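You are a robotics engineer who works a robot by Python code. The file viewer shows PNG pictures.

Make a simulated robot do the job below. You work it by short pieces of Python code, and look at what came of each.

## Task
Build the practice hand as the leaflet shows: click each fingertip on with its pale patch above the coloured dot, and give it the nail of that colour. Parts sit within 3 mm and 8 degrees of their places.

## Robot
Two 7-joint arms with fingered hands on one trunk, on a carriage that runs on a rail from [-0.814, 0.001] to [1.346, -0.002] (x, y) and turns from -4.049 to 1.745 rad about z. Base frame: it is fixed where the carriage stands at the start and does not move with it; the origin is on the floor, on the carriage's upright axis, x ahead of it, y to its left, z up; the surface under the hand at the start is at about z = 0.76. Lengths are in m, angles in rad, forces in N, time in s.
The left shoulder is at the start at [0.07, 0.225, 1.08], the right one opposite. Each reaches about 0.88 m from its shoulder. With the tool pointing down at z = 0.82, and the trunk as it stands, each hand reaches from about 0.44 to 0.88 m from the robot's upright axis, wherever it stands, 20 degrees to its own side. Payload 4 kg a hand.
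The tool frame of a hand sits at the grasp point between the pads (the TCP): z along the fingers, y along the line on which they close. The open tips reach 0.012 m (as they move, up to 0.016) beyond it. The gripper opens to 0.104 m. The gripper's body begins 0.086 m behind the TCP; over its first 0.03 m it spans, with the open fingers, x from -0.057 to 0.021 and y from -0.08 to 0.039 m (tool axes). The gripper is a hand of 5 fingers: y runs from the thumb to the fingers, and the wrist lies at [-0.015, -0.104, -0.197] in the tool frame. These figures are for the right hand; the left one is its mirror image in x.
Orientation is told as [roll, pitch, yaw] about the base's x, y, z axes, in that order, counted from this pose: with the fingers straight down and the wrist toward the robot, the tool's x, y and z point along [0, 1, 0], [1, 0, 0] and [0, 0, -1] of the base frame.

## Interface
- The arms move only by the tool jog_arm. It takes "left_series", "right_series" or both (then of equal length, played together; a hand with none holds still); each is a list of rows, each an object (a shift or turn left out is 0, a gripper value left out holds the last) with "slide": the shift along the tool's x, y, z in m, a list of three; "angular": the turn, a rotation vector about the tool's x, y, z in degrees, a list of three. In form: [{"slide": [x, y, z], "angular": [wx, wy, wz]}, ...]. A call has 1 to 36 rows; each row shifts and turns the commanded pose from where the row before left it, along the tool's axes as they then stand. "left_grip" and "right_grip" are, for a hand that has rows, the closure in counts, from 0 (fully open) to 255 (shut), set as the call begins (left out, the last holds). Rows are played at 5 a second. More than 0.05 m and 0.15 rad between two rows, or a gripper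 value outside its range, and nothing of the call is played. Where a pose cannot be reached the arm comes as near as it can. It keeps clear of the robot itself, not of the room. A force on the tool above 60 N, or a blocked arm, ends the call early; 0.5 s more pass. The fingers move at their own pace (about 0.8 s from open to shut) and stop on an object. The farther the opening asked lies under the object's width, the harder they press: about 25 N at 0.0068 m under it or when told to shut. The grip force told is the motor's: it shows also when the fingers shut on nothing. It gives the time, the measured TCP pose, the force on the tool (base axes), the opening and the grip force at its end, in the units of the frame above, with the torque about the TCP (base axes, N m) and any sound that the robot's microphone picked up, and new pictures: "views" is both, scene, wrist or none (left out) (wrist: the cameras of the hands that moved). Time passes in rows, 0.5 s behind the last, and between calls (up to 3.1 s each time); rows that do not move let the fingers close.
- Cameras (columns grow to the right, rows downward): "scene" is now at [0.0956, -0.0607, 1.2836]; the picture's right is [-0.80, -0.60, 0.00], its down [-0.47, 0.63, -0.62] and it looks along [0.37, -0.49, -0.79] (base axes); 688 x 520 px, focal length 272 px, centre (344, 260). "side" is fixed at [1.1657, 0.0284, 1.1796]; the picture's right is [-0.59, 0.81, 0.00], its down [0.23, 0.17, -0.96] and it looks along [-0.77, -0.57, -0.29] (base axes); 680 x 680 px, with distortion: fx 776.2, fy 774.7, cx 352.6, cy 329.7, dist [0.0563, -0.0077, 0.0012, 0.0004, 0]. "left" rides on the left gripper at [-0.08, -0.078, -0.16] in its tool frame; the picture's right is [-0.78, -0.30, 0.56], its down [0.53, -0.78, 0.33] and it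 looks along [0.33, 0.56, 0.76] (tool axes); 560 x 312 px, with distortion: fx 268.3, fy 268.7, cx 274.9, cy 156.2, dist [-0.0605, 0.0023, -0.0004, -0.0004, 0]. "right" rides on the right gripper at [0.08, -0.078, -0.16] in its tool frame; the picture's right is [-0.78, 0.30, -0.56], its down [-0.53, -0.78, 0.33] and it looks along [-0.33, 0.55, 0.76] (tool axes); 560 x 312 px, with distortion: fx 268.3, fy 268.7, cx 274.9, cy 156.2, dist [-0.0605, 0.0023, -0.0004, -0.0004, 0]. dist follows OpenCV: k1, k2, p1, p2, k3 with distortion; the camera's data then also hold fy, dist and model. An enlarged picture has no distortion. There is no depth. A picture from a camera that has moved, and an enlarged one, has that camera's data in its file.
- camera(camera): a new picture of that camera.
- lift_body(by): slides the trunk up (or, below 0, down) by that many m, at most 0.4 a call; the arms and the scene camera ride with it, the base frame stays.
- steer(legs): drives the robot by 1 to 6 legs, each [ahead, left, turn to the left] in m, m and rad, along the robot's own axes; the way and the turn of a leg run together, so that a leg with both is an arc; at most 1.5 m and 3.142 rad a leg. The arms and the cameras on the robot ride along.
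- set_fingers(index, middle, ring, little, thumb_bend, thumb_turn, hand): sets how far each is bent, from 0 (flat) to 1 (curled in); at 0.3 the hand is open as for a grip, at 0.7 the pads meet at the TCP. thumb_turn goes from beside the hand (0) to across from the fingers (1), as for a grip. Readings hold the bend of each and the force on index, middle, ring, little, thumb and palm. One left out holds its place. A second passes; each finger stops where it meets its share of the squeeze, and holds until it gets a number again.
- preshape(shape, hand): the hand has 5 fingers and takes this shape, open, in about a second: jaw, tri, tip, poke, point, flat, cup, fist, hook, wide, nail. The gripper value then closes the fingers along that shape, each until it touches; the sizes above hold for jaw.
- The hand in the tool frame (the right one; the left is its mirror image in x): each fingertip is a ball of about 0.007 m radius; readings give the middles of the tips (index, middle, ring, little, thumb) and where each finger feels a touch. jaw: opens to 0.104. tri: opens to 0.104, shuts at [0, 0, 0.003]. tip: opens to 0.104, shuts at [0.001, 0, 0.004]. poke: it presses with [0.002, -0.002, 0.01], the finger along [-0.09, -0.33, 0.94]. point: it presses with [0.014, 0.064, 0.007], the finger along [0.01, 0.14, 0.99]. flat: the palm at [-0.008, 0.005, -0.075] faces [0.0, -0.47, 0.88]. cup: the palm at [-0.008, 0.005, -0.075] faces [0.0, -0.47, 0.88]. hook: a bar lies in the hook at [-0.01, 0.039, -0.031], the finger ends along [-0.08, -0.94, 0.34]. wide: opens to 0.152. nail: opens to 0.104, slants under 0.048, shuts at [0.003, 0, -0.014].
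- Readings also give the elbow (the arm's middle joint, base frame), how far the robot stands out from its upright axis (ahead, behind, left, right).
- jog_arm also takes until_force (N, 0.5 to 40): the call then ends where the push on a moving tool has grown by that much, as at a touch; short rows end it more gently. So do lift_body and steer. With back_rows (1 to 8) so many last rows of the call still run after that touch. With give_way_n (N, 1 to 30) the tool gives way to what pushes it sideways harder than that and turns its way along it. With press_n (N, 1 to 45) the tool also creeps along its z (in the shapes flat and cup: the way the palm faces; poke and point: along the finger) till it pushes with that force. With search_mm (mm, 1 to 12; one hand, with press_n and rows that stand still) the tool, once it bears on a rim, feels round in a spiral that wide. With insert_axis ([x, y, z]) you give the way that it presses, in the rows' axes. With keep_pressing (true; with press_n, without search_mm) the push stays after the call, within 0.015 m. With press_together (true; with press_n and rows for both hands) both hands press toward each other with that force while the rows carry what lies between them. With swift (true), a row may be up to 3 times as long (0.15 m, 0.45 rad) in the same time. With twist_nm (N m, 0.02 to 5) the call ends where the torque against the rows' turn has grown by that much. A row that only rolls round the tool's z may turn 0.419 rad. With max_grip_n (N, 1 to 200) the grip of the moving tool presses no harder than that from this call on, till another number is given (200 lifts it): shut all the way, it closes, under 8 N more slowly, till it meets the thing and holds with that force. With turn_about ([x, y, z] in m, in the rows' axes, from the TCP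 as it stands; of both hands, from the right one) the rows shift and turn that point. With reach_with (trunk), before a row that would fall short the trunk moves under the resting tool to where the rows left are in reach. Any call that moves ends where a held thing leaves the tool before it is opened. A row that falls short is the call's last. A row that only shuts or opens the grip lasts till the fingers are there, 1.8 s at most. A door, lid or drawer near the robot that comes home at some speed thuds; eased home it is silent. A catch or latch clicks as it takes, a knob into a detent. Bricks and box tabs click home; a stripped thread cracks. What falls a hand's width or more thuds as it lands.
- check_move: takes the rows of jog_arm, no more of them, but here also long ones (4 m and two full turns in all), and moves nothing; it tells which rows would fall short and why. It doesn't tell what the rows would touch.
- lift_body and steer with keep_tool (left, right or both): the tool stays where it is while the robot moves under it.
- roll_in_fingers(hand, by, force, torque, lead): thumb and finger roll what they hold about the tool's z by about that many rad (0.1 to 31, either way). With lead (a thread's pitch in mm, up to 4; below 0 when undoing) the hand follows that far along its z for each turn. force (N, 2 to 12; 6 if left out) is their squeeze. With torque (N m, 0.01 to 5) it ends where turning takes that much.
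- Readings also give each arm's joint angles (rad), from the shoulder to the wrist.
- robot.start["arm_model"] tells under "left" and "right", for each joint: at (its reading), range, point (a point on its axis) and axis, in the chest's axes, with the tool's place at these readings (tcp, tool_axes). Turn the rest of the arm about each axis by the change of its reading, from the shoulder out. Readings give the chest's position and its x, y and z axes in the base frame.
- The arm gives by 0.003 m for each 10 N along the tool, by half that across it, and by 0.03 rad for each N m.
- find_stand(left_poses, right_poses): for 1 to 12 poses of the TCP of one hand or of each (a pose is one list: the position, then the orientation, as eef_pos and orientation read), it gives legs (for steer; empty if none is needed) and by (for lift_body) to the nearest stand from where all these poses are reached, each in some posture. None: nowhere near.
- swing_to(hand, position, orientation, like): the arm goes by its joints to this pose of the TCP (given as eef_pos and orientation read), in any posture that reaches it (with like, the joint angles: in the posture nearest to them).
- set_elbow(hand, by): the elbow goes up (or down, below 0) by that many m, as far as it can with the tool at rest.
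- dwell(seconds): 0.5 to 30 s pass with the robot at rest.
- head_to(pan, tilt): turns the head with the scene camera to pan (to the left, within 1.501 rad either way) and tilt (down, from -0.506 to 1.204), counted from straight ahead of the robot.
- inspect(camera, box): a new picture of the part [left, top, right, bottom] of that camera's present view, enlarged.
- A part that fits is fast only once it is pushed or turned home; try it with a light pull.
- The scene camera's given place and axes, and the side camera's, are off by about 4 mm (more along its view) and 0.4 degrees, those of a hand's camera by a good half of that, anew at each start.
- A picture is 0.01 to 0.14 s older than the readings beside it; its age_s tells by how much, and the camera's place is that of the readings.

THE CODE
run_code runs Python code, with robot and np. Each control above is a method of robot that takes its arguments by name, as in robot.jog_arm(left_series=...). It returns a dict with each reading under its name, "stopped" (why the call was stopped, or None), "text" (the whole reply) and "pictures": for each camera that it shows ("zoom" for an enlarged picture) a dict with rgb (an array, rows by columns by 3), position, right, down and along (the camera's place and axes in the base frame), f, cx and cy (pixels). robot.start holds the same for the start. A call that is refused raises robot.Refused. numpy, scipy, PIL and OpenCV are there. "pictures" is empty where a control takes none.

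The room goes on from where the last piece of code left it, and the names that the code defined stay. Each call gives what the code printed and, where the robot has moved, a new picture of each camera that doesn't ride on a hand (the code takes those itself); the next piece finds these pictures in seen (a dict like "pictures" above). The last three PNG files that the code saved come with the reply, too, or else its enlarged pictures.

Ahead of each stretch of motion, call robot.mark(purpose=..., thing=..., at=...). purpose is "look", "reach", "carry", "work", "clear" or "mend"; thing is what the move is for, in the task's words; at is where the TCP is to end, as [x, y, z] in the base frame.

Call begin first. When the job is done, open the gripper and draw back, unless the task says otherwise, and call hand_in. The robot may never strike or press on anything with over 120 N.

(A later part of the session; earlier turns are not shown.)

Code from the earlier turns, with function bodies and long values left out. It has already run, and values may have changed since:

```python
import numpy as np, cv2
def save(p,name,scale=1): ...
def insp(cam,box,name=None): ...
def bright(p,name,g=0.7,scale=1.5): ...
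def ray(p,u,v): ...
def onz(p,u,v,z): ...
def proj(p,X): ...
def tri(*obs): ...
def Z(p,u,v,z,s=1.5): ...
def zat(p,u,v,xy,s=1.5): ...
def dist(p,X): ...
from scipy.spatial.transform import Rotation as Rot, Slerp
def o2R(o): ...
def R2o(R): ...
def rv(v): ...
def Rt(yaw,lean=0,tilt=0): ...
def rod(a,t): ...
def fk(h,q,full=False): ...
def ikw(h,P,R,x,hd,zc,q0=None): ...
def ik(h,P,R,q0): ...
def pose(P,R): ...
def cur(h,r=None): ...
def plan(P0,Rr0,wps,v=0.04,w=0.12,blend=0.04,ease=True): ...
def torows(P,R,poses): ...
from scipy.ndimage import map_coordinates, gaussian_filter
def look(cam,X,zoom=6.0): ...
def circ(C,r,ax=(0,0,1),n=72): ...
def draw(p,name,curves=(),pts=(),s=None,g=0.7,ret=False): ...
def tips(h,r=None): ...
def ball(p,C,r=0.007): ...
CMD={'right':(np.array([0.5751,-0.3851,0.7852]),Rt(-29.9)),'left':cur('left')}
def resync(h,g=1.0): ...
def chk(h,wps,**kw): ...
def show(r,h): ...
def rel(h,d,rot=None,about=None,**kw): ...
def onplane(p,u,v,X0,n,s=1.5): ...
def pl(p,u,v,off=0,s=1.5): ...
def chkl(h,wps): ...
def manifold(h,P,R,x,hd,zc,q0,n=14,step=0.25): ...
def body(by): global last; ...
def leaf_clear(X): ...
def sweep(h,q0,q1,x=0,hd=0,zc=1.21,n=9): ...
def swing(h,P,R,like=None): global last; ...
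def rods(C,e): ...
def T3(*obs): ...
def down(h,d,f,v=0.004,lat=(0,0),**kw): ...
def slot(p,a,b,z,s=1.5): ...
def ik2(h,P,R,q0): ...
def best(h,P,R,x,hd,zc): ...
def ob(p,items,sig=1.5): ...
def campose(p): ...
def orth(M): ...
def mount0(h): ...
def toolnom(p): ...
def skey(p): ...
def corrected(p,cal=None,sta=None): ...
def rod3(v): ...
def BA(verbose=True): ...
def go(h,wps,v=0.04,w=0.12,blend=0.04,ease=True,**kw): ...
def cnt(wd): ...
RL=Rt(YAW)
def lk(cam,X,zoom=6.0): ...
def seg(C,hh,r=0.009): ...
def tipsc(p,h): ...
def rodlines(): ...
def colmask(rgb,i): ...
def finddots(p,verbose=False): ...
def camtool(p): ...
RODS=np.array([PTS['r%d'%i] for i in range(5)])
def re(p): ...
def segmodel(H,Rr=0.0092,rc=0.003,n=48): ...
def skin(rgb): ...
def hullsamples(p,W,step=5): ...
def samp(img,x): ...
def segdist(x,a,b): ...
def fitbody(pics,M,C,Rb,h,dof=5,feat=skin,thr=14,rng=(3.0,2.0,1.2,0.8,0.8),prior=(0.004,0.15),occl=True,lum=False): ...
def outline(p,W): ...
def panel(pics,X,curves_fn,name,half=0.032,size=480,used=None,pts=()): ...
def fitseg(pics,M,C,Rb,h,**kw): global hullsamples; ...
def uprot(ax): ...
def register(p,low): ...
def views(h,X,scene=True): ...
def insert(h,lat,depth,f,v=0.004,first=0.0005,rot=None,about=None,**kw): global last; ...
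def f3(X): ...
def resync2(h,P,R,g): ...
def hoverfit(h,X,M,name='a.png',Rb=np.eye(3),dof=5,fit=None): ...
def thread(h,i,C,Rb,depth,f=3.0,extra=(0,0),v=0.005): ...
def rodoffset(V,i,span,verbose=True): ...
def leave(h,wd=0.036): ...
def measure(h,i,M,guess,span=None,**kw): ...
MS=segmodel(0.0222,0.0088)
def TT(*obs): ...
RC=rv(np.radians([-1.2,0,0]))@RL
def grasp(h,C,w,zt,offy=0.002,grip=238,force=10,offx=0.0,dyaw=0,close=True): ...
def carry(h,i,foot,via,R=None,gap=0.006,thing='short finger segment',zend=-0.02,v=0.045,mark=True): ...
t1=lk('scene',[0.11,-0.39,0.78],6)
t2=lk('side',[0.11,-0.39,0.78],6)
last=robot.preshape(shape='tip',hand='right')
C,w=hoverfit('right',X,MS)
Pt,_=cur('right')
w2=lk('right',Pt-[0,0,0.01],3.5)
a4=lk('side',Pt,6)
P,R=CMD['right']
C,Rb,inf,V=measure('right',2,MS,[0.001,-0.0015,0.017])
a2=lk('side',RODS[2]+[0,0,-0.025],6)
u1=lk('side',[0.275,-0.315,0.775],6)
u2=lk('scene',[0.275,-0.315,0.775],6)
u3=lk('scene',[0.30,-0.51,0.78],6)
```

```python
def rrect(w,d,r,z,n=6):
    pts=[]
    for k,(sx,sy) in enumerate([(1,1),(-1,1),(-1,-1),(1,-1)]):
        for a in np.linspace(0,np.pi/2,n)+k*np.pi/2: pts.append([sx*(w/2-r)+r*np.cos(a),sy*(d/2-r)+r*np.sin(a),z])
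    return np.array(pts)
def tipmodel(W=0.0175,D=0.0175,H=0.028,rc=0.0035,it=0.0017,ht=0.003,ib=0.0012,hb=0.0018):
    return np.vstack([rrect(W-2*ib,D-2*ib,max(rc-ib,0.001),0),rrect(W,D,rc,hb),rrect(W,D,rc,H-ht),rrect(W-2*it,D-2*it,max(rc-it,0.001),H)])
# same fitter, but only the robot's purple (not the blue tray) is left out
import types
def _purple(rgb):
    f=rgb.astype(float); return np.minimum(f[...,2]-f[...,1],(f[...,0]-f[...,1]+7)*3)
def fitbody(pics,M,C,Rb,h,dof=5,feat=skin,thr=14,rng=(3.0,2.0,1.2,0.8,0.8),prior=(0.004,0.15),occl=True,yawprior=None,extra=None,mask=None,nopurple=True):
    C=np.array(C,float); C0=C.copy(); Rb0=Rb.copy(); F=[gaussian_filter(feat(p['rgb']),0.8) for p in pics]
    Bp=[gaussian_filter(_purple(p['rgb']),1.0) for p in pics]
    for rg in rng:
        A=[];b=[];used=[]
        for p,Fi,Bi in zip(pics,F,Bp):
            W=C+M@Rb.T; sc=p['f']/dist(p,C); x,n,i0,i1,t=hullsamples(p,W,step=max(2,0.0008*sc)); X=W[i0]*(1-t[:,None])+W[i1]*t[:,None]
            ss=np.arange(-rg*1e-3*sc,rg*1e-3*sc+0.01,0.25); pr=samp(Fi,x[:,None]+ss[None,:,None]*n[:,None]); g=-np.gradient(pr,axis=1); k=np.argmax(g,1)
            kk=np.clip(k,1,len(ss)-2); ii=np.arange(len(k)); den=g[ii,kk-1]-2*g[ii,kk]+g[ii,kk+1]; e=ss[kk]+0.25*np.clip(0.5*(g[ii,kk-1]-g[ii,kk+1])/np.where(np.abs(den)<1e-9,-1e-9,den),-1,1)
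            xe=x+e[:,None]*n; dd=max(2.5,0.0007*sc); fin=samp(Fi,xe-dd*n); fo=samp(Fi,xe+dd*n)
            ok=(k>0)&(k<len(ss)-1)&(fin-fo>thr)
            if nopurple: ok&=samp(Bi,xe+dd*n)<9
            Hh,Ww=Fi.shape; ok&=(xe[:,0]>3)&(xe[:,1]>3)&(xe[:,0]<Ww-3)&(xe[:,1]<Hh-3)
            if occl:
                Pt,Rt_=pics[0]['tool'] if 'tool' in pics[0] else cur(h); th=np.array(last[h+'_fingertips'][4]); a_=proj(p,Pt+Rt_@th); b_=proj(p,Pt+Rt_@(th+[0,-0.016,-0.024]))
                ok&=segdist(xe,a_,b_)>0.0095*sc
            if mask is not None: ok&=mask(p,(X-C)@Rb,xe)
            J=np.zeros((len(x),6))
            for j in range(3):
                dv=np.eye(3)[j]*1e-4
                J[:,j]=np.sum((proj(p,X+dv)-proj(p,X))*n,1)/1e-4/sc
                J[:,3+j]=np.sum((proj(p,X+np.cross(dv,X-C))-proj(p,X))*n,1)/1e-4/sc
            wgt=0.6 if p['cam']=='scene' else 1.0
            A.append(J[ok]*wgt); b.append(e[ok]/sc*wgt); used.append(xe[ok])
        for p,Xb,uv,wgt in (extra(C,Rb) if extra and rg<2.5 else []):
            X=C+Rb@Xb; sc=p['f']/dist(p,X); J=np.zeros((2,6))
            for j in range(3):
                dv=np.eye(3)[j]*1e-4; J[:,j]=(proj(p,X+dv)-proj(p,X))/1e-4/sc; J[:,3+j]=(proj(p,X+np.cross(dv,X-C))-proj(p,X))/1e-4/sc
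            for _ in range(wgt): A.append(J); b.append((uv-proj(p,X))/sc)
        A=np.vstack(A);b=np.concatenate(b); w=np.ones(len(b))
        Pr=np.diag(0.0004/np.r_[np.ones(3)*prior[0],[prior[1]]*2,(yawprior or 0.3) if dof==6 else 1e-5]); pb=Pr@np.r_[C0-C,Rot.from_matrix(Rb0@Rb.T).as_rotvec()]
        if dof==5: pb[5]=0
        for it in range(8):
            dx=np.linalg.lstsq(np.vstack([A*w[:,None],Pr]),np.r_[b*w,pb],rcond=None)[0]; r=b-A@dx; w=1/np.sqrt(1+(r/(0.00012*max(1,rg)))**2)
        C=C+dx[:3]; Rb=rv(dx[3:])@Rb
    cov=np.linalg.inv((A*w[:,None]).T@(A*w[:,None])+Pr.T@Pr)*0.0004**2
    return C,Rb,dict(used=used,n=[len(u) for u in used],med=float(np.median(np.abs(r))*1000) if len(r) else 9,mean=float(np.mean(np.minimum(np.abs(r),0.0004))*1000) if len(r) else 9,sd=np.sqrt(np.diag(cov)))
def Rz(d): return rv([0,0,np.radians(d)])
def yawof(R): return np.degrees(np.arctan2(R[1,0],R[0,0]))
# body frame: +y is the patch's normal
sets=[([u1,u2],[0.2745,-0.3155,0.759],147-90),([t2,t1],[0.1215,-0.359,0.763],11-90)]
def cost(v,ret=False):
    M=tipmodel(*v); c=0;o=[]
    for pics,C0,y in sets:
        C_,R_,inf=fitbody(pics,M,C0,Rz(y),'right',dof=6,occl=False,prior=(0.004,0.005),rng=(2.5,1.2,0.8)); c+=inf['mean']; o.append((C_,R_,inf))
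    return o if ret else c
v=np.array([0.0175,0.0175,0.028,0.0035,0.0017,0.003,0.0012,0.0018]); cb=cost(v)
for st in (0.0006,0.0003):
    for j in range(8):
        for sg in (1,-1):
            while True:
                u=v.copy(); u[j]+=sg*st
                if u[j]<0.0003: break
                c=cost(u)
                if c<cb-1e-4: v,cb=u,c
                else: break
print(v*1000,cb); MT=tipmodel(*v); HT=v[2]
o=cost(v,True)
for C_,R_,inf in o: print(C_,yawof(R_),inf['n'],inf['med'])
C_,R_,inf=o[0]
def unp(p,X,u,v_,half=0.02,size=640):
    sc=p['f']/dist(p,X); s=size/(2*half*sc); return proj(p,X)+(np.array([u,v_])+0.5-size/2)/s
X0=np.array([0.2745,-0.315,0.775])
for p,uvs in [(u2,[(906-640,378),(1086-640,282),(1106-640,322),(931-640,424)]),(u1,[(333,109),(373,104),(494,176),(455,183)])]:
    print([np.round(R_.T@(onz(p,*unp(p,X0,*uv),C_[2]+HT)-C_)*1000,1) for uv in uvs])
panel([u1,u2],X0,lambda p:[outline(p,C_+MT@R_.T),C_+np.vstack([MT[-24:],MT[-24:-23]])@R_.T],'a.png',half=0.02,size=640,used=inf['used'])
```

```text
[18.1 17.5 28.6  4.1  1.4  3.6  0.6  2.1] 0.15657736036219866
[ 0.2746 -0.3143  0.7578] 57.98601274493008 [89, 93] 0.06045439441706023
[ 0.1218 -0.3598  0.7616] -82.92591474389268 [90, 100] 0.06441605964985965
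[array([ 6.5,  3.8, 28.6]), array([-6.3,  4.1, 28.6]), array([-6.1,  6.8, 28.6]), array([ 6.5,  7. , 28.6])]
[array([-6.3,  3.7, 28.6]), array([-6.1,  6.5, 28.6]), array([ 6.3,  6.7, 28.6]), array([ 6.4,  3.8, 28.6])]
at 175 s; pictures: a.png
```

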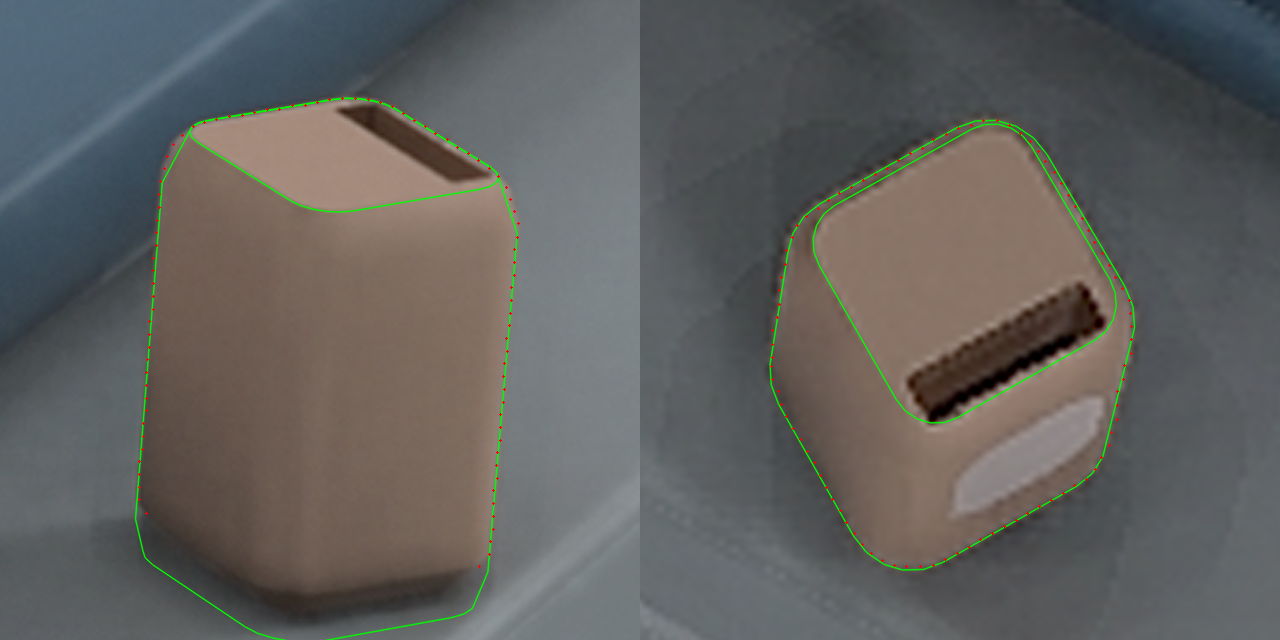

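```python
def tipmodel2(W=0.0180,D=0.0175,H=0.027,rc=0.004):
    return np.vstack([rrect(W-0.004,D-0.004,0.0022,0),rrect(W,D,rc,0.0018),rrect(W,D,rc,H-0.0034),rrect(W-0.0009,D-0.0009,rc-0.0004,H-0.0014),rrect(W-0.003,D-0.003,0.0026,H)])
MT=tipmodel2(); HT=0.027; SLOT=np.array([0,0.0053,HT])
SLOTC=np.array([[0.00635,0.00385,HT],[-0.00635,0.00385,HT],[-0.00635,0.00675,HT],[0.00635,0.00675,HT],[0.00635,0.00385,HT]])
def tipcurves(p,C,R): return [outline(p,C+MT@R.T),C+SLOTC@R.T]
TIP={}
for n,pics,C0,y in [('t3',[u1,u2],[0.2746,-0.3143,0.7594],58),('t4',[t2,t1],[0.1218,-0.3598,0.7632],-83),('t5',[t1],[0.1065,-0.3085,0.7594],-79),('t1',[u3],[0.329,-0.495,0.7634],110),('t2',[u3],[0.270,-0.527,0.7634],166)]:
    C_,R_,inf=fitbody(pics,MT,C0,Rz(y),'right',dof=6,occl=False,prior=(np.array([0.004,0.004,0.004 if len(pics)>1 else 0.00003]),0.002),rng=(4,3,2,1.2,0.8,0.8))
    TIP[n]=(C_,yawof(R_)); print(n,C_,yawof(R_),inf['n'],inf['med'])
    if n=='t3': panel(pics,C_+[0,0,0.014],lambda p:tipcurves(p,C_,R_),'a.png',half=0.02,size=560,used=inf['used'])
draw(u3,'b.png',sum([tipcurves(u3,TIP[n][0],Rz(TIP[n][1])) for n in('t1','t2')],[]))
print('rim',Z(u3,412,315,0.772),Z(u3,345,425,0.772),Z(u3,640,312,0.772))
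```

```text
t3 [ 0.2746 -0.3143  0.7594] 57.37988184259191 [94, 92] 0.07419612058434749
t4 [ 0.122  -0.3597  0.7632] -83.39119420565187 [115, 100] 0.11486954630474136
t5 [ 0.1063 -0.3084  0.7594] -89.11068467989128 [88] 0.03362460812183128
t1 [ 0.3293 -0.4954  0.7634] 108.31967802844156 [85] 0.06684526216431923
t2 [ 0.2678 -0.5273  0.7634] 171.74241656889973 [86] 0.05710310155268645
rim [ 0.3417 -0.5194  0.772 ] [ 0.3426 -0.4713  0.772 ] [ 0.2761 -0.5579  0.772 ]
at 175 s; pictures: a.png, b.png
```

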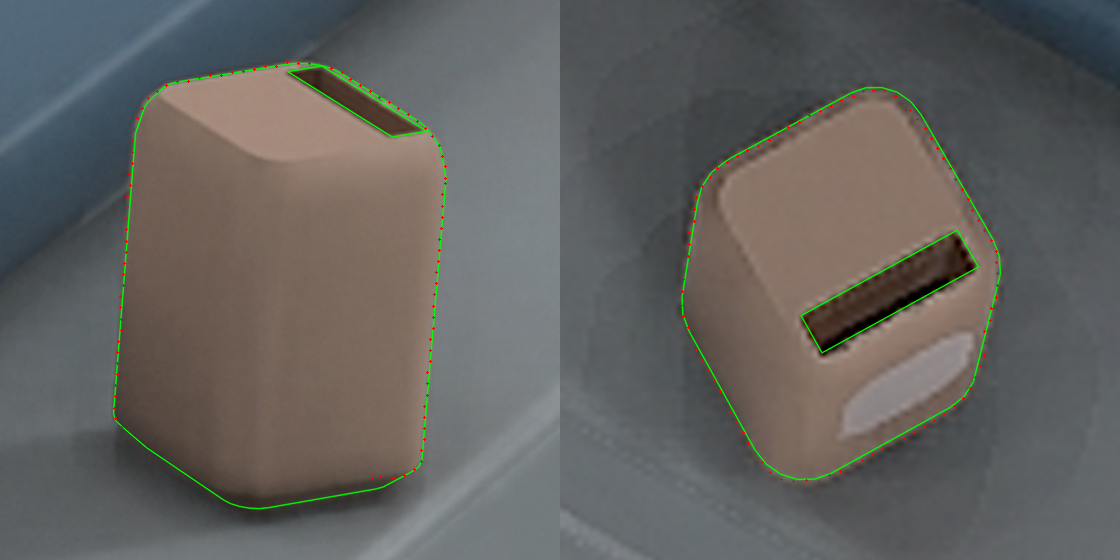

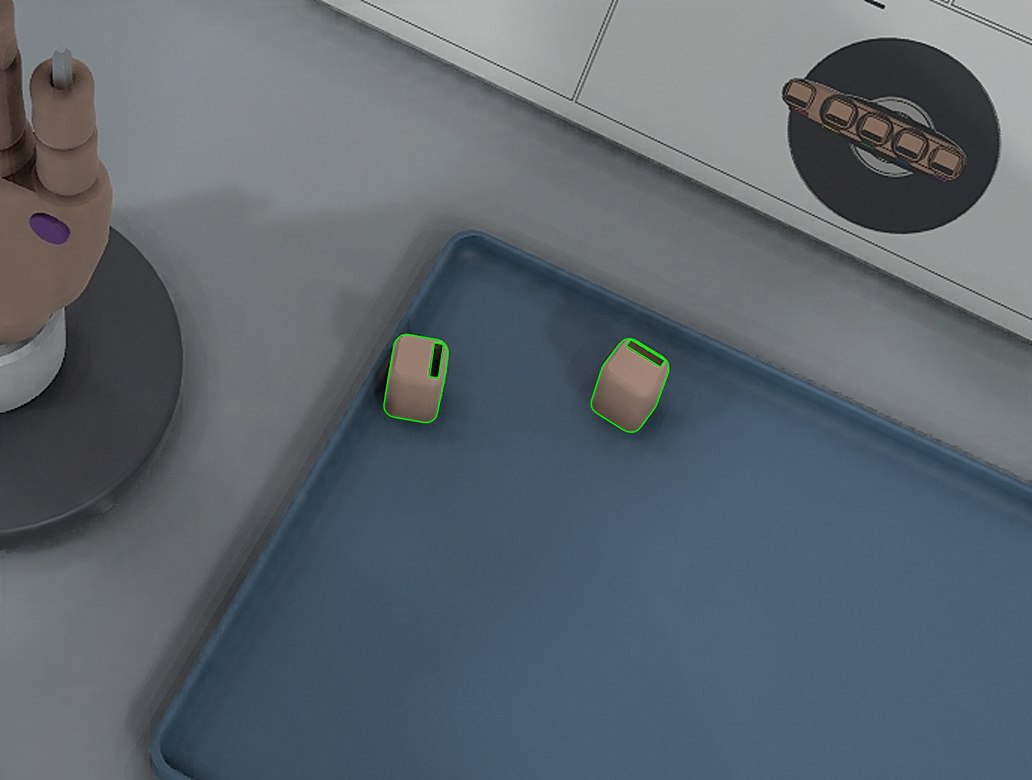

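```python
robot.mark(purpose='clear',thing='short finger segment',at=[0.47,-0.436,1.02])
leave('right',0.033)
C0,b=TIP['t1']; X=C0+[0,0,HT]; Ra=Rt(b-90)
robot.mark(purpose='reach',thing='fingertip',at=f3(X-[0,0,0.002]))
P,R=CMD['right']
go('right',[(np.r_[P[:2],1.02],RL),(np.array([0.36,-0.48,1.015]),Rt(-35)),(X+[-0.004,0,0.11],Ra),(X+[0,0,0.02],Ra)],v=0.045,w=0.14,blend=0.025)
def hovertip(h,C0,b,name='a.png'):
    w=lk(h,C0+[0,0,HT/2],3.5)
    C,Rb,inf=fitbody([w],MT,C0,Rz(b),h,dof=6,prior=(np.array([0.004,0.004,0.001]),0.002),rng=(4,3,2,1.2,0.8,0.8))
    print('  seen minus known mm',np.round((C-C0)*1000,1),'yaw',round(yawof(Rb),1),'was',round(b,1),'tool yaw+90',round(np.degrees(R2o(w['tool'][1])[2])+90,1),inf['n'],round(inf['med'],2),'tool',w['tool'][0])
    panel([w],C+[0,0,HT/2],lambda p:tipcurves(p,C,Rb),name,used=inf['used'],size=480,half=0.025)
    o=w['position']; C=o+(C-o)*(C0[2]-o[2])/(C[2]-o[2])
    return C,yawof(Rb),w
C,bb,w=hovertip('right',C0,b)
a2=lk('side',RODS[2]+[0,0,-0.025],5); draw(a2,'b.png',rodlines())
```

```text
t 180.7 stop None | pos [0.3319, -0.4934, 0.8099] ori [-0.11 -0.29 18.45] F [-0.5, -1.0, 0.4] T [-0.01, 0.02, -0.01] w 0.0356 gf 0.0 ff [0.1, 0.1, 0.0, 0.0, 0.0, 0.1] elb [-0.0475, -0.4731, 1.1375] cz 1.2685
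   meas-cmd mm [ 2.6  2.  -0.5] deg [-0.02 -0.31  0.13]
  seen minus known mm [0.2 0.4 0.9] yaw 107.1 was 108.3 tool yaw+90 108.4 [98] 0.06 tool [ 0.3321 -0.4941  0.8103]
at 181 s; pictures: scene, side, a.png, b.png
```

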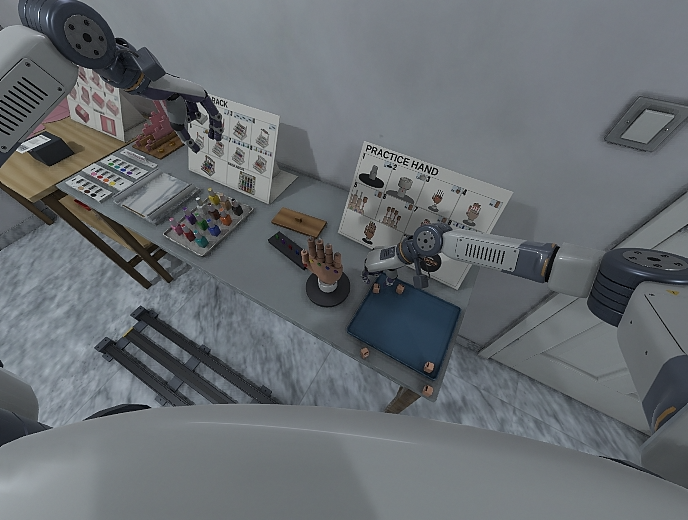

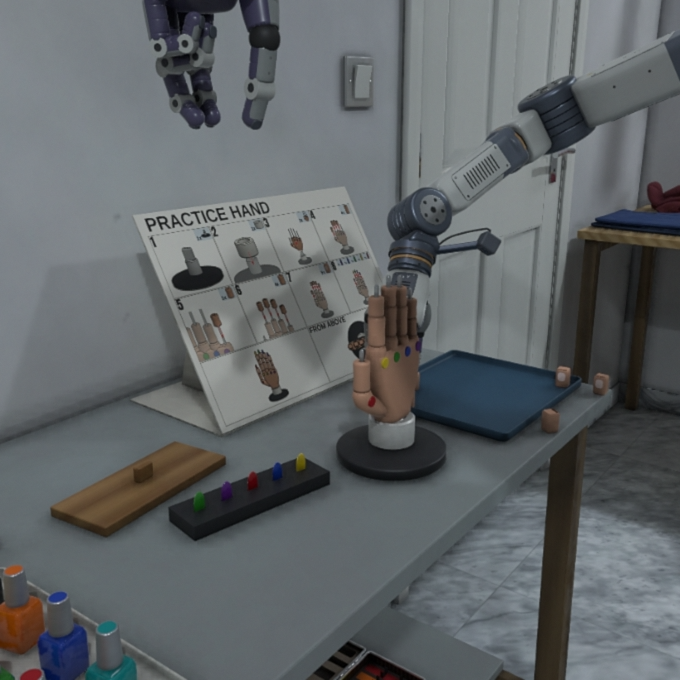

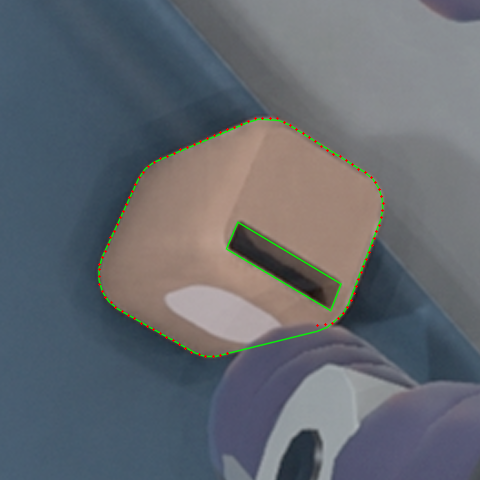

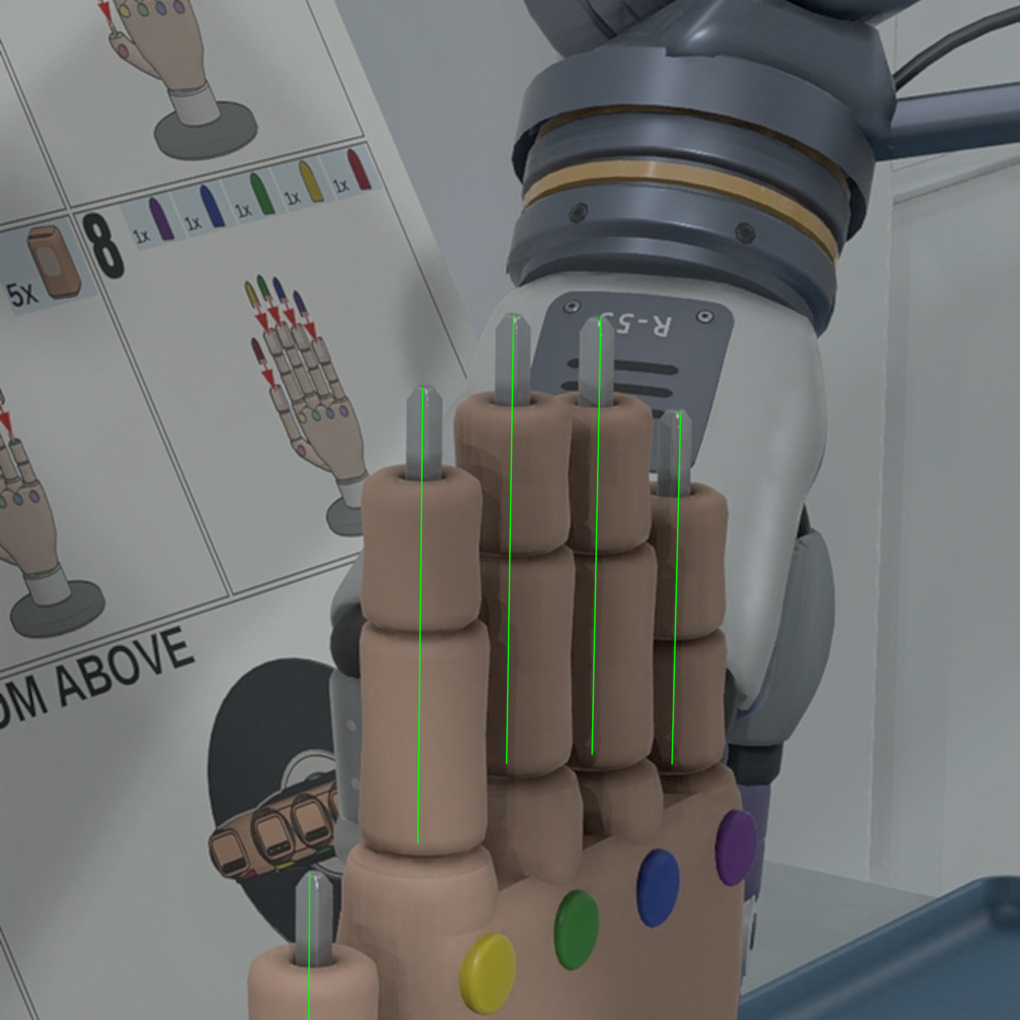

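```python
grasp('right',C,w,0.7892,offy=-0.0008,offx=0.0005,dyaw=bb-(np.degrees(R2o(w['tool'][1])[2])+90),close=False)
w2=lk('right',C+[0,0,HT/2],3.5); print(w2['tool'][0])
if w2['tool'][0][2]>0.7878:
    go('right',[],grip=233,still=1,max_grip_n=18); print(last.get('right_touch'),last['right_fingertips'])
    w2=lk('right',C+[0,0,HT/2],3.5); a3=lk('scene',C+[0,0,HT/2],6)
    C2_,Rb,inf=fitbody([w2],MT,C,Rz(bb),'right',dof=6,prior=(np.array([0.004,0.004,0.001]),0.1))
    Pt,Rt_=w2['tool']; foot=Rt_.T@(C2_-Pt); print('foot in tool',foot,'rot',np.degrees(Rot.from_matrix(Rb@Rz(bb).T).as_rotvec()),inf['n'],inf['med'])
    panel([w2,a3],C+[0,0,HT/2],lambda p:tipcurves(p,C2_,Rb),'a.png',used=inf['used'])
```

```text
t 181.8 stop None | pos [0.3302, -0.4973, 0.7899] ori [-0.06 -0.34 17.19] F [-0.8, -0.9, -0.2] T [0.01, 0.0, 0.04] w 0.0356 gf 0.1 ff [0.0, 0.0, 0.1, 0.0, 0.0, 0.1] elb [-0.0422, -0.4667, 1.1309] cz 1.2698
   meas-cmd mm [ 0.3 -1.5  0.7] deg [ 0.07 -0.12  0.09]
[ 0.33   -0.4978  0.7898]
t 182.9 stop None | pos [0.3297, -0.4972, 0.7899] ori [-0.17 -0.29 17.3 ] F [0.04, 0.12, 0.03] T [0.02, 0.0, 0.02] w 0.0141 gf 17.5 ff [15.5, 0.1, 0.1, 0.1, 15.5, 0.1] elb [-0.0405, -0.4658, 1.1321] cz 1.2698
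   meas-cmd mm [-0.2 -1.4  0.7] deg [-0.05 -0.09  0.2 ]
[[0.0019, 0.0085, 0.0031], None, None, None, [-0.0011, -0.0072, 0.0021]] [[0.0017, 0.0119, 0.0037], [-0.009, -0.003, -0.0515], [-0.0252, -0.0066, -0.0599], [-0.0365, -0.0083, -0.0655], [-0.0023, -0.0125, 0.0023]]
foot in tool [ 0.0014 -0.0009  0.0259] rot [ 0.5842  3.3957 10.6744] [73] 0.07620006046682476
at 183 s; pictures: scene, side, a.png
```

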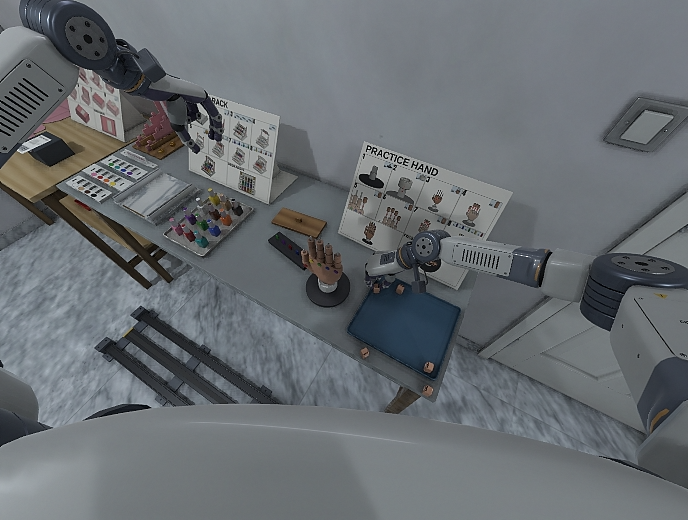

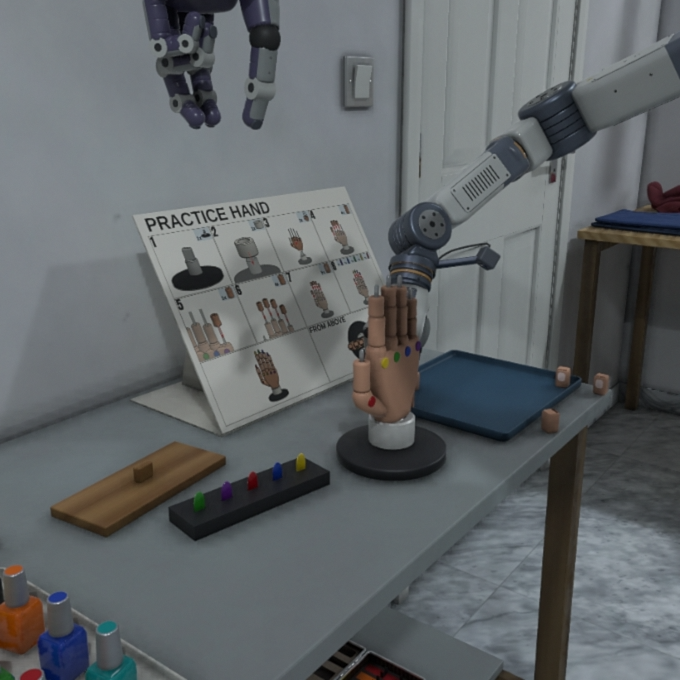

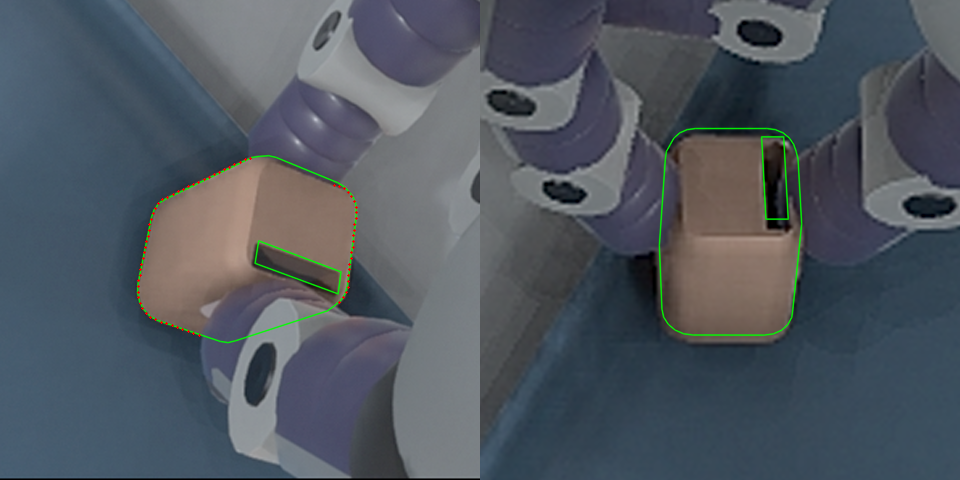

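```python
BETA=1.15
Rin=Rt_.T@Rb; Rpl=Rz(BETA)@Rin.T; print(np.degrees(R2o(Rpl)))
P,R=CMD['right']
carry('right',4,foot,[(P+[-0.003,0,0.11],R),(np.array([0.36,-0.46,1.02]),Rt(-60))],R=Rpl,gap=0.007,thing='fingertip',zend=0.014,v=0.04)
print(last['right_joint angles'],last['right_fingertips'],last.get('right_touch'))
SPAN={'left':(0.004,0.011),'right':(0.004,0.011),'side':(0.004,0.011),'scene':(0.004,0.011)}
def measuretip(h,i,foot,Rin,name='a.png'):
    V=views(h,RODS[i]+[0,0,0.012]); Pt,Rt_=V[0]['tool']; resync2(h,Pt,Rt_,0.6)
    C,Rb,inf=fitbody(V,MT,Pt+Rt_@np.array(foot),Rt_@Rin,h,dof=6,rng=(3.5,2.5,1.5,1.0,0.8,0.8))
    off=rodoffset(V,i,SPAN)
    print('  foot-rod mm',np.round((C-off-RODS[i])*1000,2),'rot deg',np.round(np.degrees(Rot.from_matrix(Rb@Rz(BETA).T).as_rotvec()),1),inf['n'],round(inf['med'],2),'in tool',np.round(Rt_.T@(C-Pt)*1000,1),'sd',np.round(inf['sd']*1000,1),'rod shift',np.round(off*1000,2))
    panel(V,C+[0,0,0.008],lambda p:tipcurves(p,C,Rb)+[r+off for r in rodlines()]+[np.array([C,C+Rb[:,2]*0.004])],name,used=inf['used'],half=0.028)
    return C-off,Rb,inf,V
C,Rb,inf,V=measuretip('right',4,foot,Rin)
```

```text
[ -1.4932  -3.4732 -99.2989]
t 187.4 stop None | pos [0.4207, -0.4356, 0.9939] ori [ -1.55  -4.01 -99.01] F [-0.3, 0.6, 0.0] T [-0.01, 0.02, -0.02] w 0.0142 gf 17.8 ff [13.7, 0.2, 0.0, 0.1, 13.8, 0.0] elb [0.1441, -0.4558, 1.2324] cz 1.2722
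   meas-cmd mm [-0.8 -0.3  1.6] deg [-0.52  0.14  0.29]
[1.464, -0.016, -1.73, 1.627, 0.899, -1.876, 2.18] [[0.0006, 0.012, 0.0029], [-0.0087, -0.0023, -0.0586], [-0.0253, -0.0038, -0.0651], [-0.0373, -0.0047, -0.0714], [0.0019, -0.0129, 0.0019]] [[0.0019, 0.008, 0.0028], None, None, None, [0.0026, -0.0091, 0.0026]]
  reg right [1, 2] [ 0.9  0.6 -0.7  0.2 -0.3 -0.4] res 0.47
  reg scene [0, 2, 3, 4] [ 0.5  0.4 -0.6  0.5 -1.6 -2.8] res 0.69
   rod 4 right off mm -0.84 q 3.2
   rod 4 side off mm -0.80 q 12.1
   rod 4 scene off mm 0.20 q 5.1
  foot-rod mm [ 0.53 -0.25  7.43] rot deg [ -2.7  -0.6 -15.2] [51, 78, 67] 0.05 in tool [ 3.2 -1.1 25.4] sd [ 0.1  0.1  0.1  9.3  9.6 24.5] rod shift [ 0.29 -0.78  0.  ]
at 187 s; pictures: scene, side, a.png
```

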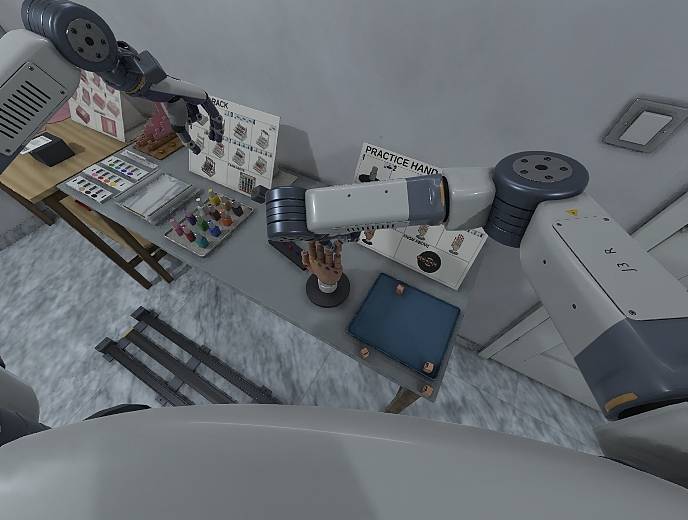

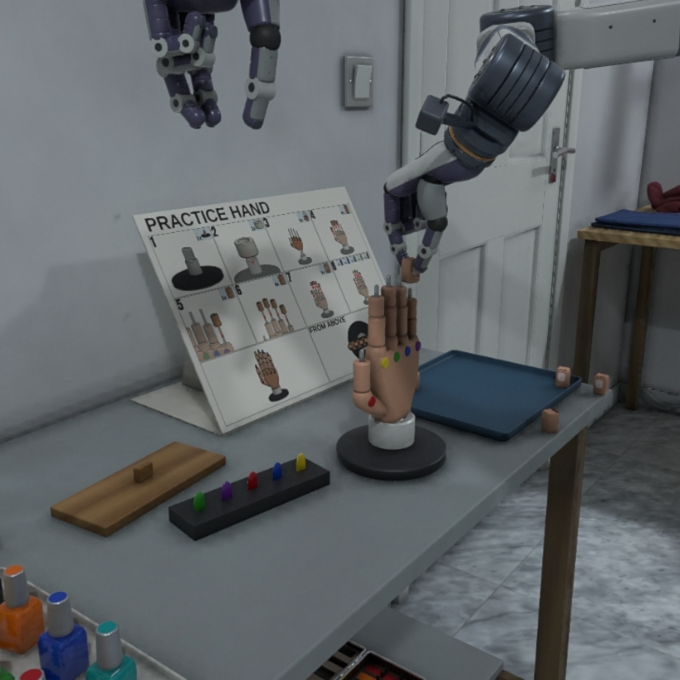

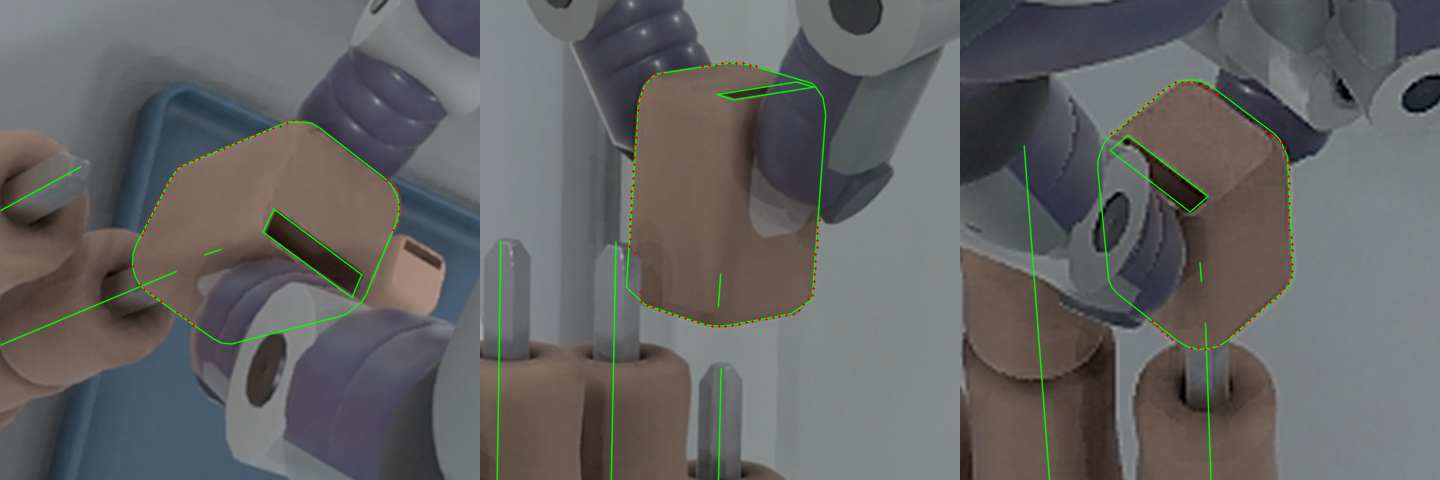

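```python
BETA=2.0
def aligntip(h,i,C,Rb,V,gap=0.003):
    Q=Rz(BETA)@Rb.T; Pt,Rt_=V[0]['tool']
    rel(h,np.r_[RODS[i][:2]-C[:2],-(C[2]-RODS[i][2]-gap)],rot=np.degrees(Rot.from_matrix(Q).as_rotvec()),about=C,w=0.08,still=1)
    return Rt_.T@(C-Pt),Rt_.T@Rb
foot,Rin=aligntip('right',4,C,Rb,V)
print(last['right_fingertips'])
C,Rb,inf,V=measuretip('right',4,foot,Rin)
```

```text
t 189.3 stop None | pos [0.4221, -0.4368, 0.9888] ori [ -2.12  -0.8  -83.08] F [-0.6, 0.0, -0.3] T [0.03, 0.01, 0.0] w 0.013 gf 16.2 ff [13.9, 0.1, 0.0, 0.1, 14.0, 0.0] elb [0.1173, -0.4691, 1.2402] cz 1.2662
   meas-cmd mm [1.4 0.4 0.8] deg [ 0.31 -0.05 -0.03]
[[0.0029, 0.0123, 0.0034], [-0.0087, -0.0023, -0.0586], [-0.0253, -0.0038, -0.0651], [-0.0373, -0.0047, -0.0714], [0.0011, -0.0133, 0.0012]]
  reg right [1, 2] [ 0.  -0.1 -0.2 -0.  -0.1 -0.5] res 0.27
  reg scene [0, 2, 3, 4] [ 0.4  0.4 -0.6  0.7 -1.5 -2.9] res 0.79
   rod 4 right off mm 1.71 q 1.6
   rod 4 side off mm -0.80 q 10.5
   rod 4 scene off mm 0.28 q 4.5
  foot-rod mm [2.87 1.17 2.61] rot deg [ 1.8 -1.5  8.5] [55, 65, 50] 0.07 in tool [ 4.5 -1.5 26.1] sd [ 0.2  0.2  0.1 10.6 10.3 23.8] rod shift [ 0.19 -0.8   0.  ]
at 189 s; pictures: scene, side, a.png
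```

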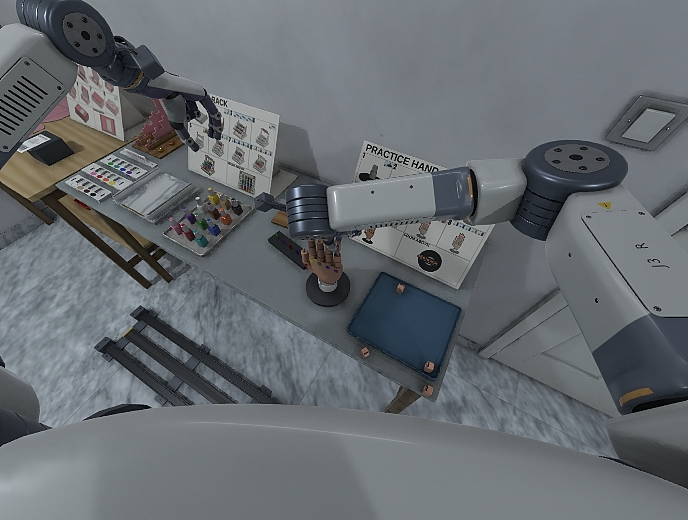

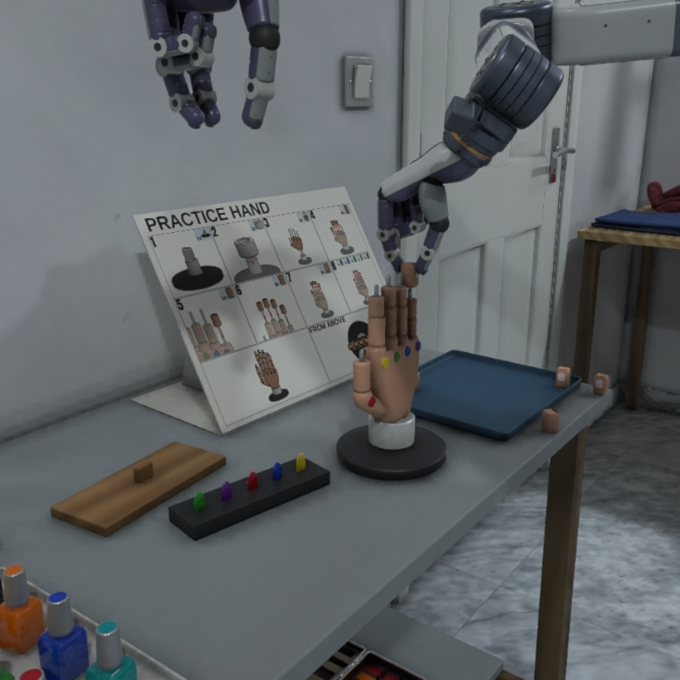

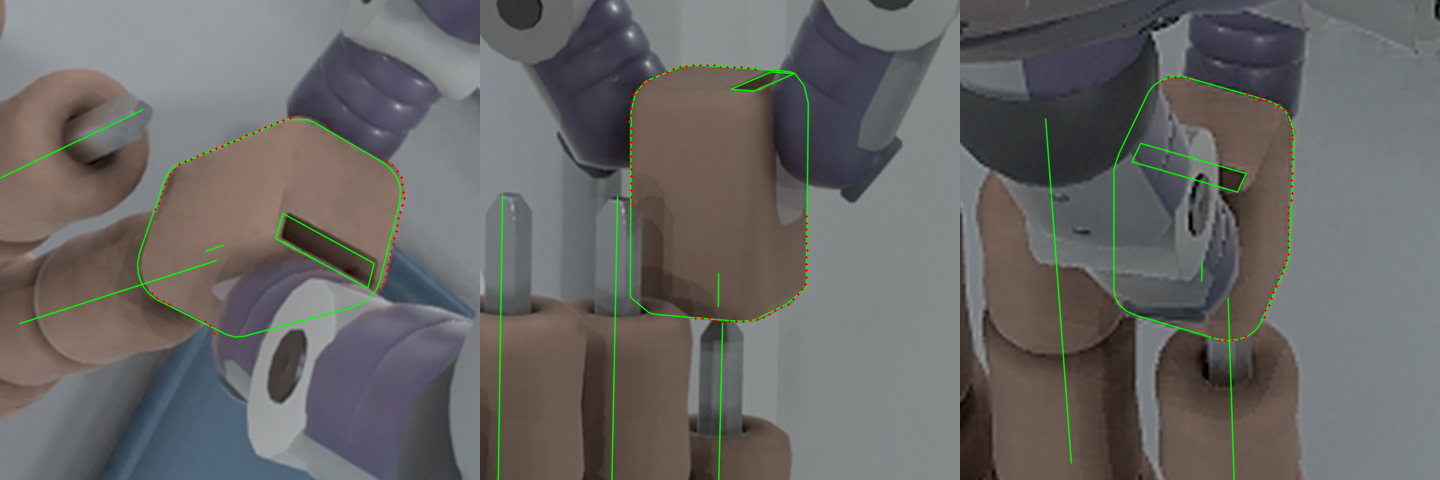

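```python
print(last.get('right_touch'),last['right_bend'])
Q=Rz(BETA)@Rb.T; Pt,Rt_=V[0]['tool']; foot,Rin=Rt_.T@(C-Pt),Rt_.T@Rb
rel('right',np.r_[(RODS[4][:2]-C[:2])*0.8,0.0008],rot=np.degrees(Rot.from_matrix(Q).as_rotvec())*0.7,about=C,w=0.08,still=2,max_grip_n=10)
print(last['right_fingertips'],last.get('right_touch'))
C,Rb,inf,V=measuretip('right',4,foot,Rin)
```

```text
[[0.003, 0.0077, 0.0045], None, None, None, [0.0024, -0.0093, 0.0032]] [0.66, 1.0, 1.0, 1.0, 0.64, 1.0]
t 190.4 stop None | pos [0.4188, -0.4363, 0.9895] ori [ -3.32  -1.83 -89.21] F [0.05, 0.07, 0.07] T [0.0, -0.01, -0.01] w 0.0135 gf 10.5 ff [8.3, 0.1, 0.0, 0.0, 8.3, 0.0] elb [0.1292, -0.4614, 1.2398] cz 1.2664
   meas-cmd mm [-0.5  0.9  0.4] deg [ 0.34  0.03 -0.18]
[[0.001, 0.0132, 0.0038], [-0.0087, -0.0023, -0.0586], [-0.0253, -0.0038, -0.0651], [-0.0373, -0.0047, -0.0714], [0.0015, -0.0134, 0.0034]] [[0.001, 0.0079, 0.0037], None, None, None, [0.0021, -0.0094, 0.003]]
few dots right [2]
  reg scene [0, 1, 2, 3, 4] [ 0.7  0.5 -0.7  1.1 -2.6 -5.2] res 0.52
   rod 4 right off mm -1.33 q 2.0
   rod 4 side off mm -0.80 q 12.2
   rod 4 scene off mm 0.68 q 3.2
  foot-rod mm [-1.31  0.26  2.88] rot deg [-0.7  0.8 -9.3] [48, 82, 57] 0.1 in tool [ 3.9 -1.1 26.5] sd [ 0.2  0.2  0.1 11.  11.9 30.6] rod shift [ 0.26 -1.13  0.  ]
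at 190 s; pictures: scene, side, a.png
```

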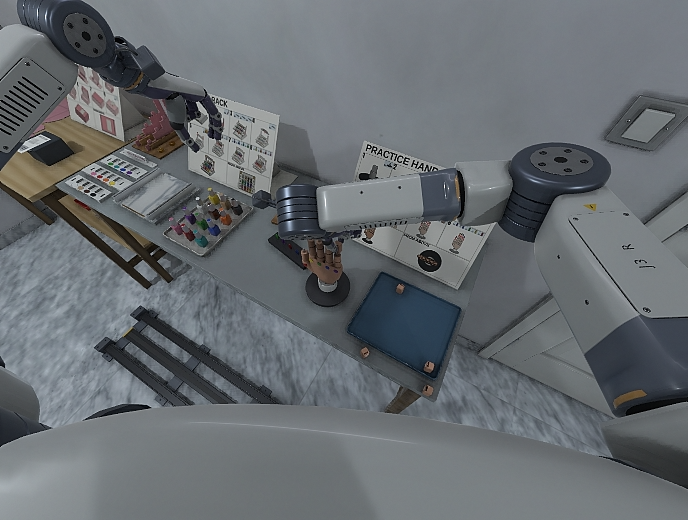

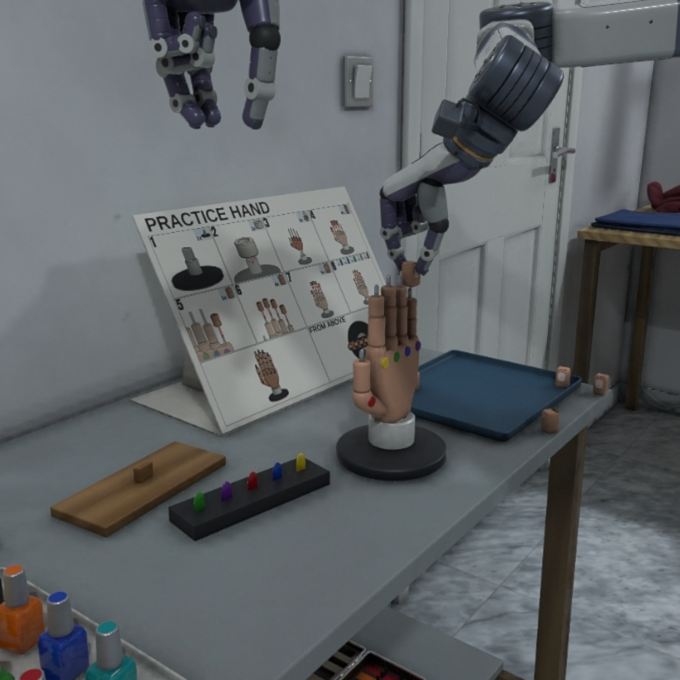

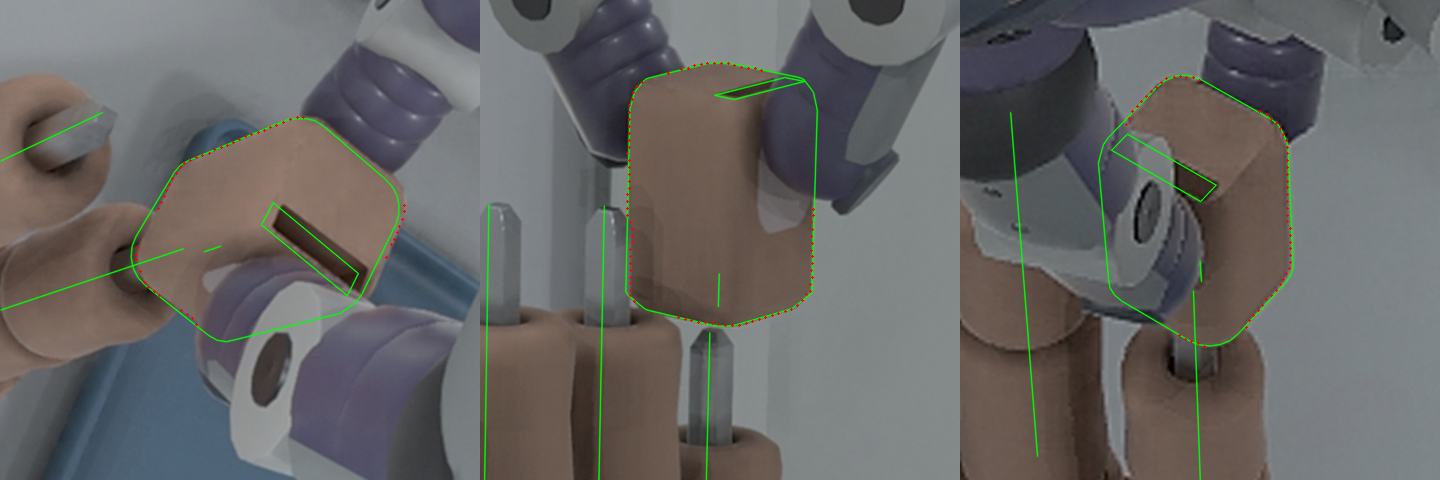

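```python
insert('right',(0.0011,-0.0003),0.0029+0.014,4.0,v=0.002,first=0.0005,rot=[0,0,5],about=C)
print(last['right_fingertips'])
V=[lk('right',RODS[4],3.5),lk('side',RODS[4],6),lk('scene',RODS[4],6)]
panel(V,RODS[4],lambda p:[],'a.png',half=0.028)
```

```text
t 192.9 stop stopped in row 10 (right hand): the force on the tool changed by as much as was asked; the commanded pose now lies on the row's line, as far along as the tool got | pos [0.4212, -0.4386, 0.9784] ori [ -3.32  -1.95 -84.17] F [0.3, -0.2, 1.1] T [-0.04, 0.0, -0.01] w 0.014 gf 10.6 ff [8.7, 0.0, 0.0, 0.0, 8.3, 0.0] elb [0.1229, -0.4633, 1.2338] cz 1.2664
   >> stopped in row 10 (right hand): the force on the tool changed by as much as was asked; the commanded pose now lies on the row's line, as far along as the tool got
   went down 11.1 mm of 16.9
[[0.001, 0.0132, 0.0038], [-0.0087, -0.0023, -0.0586], [-0.0253, -0.0038, -0.0651], [-0.0373, -0.0047, -0.0714], [0.0013, -0.0137, 0.002]]
at 193 s; pictures: scene, side, a.png
```

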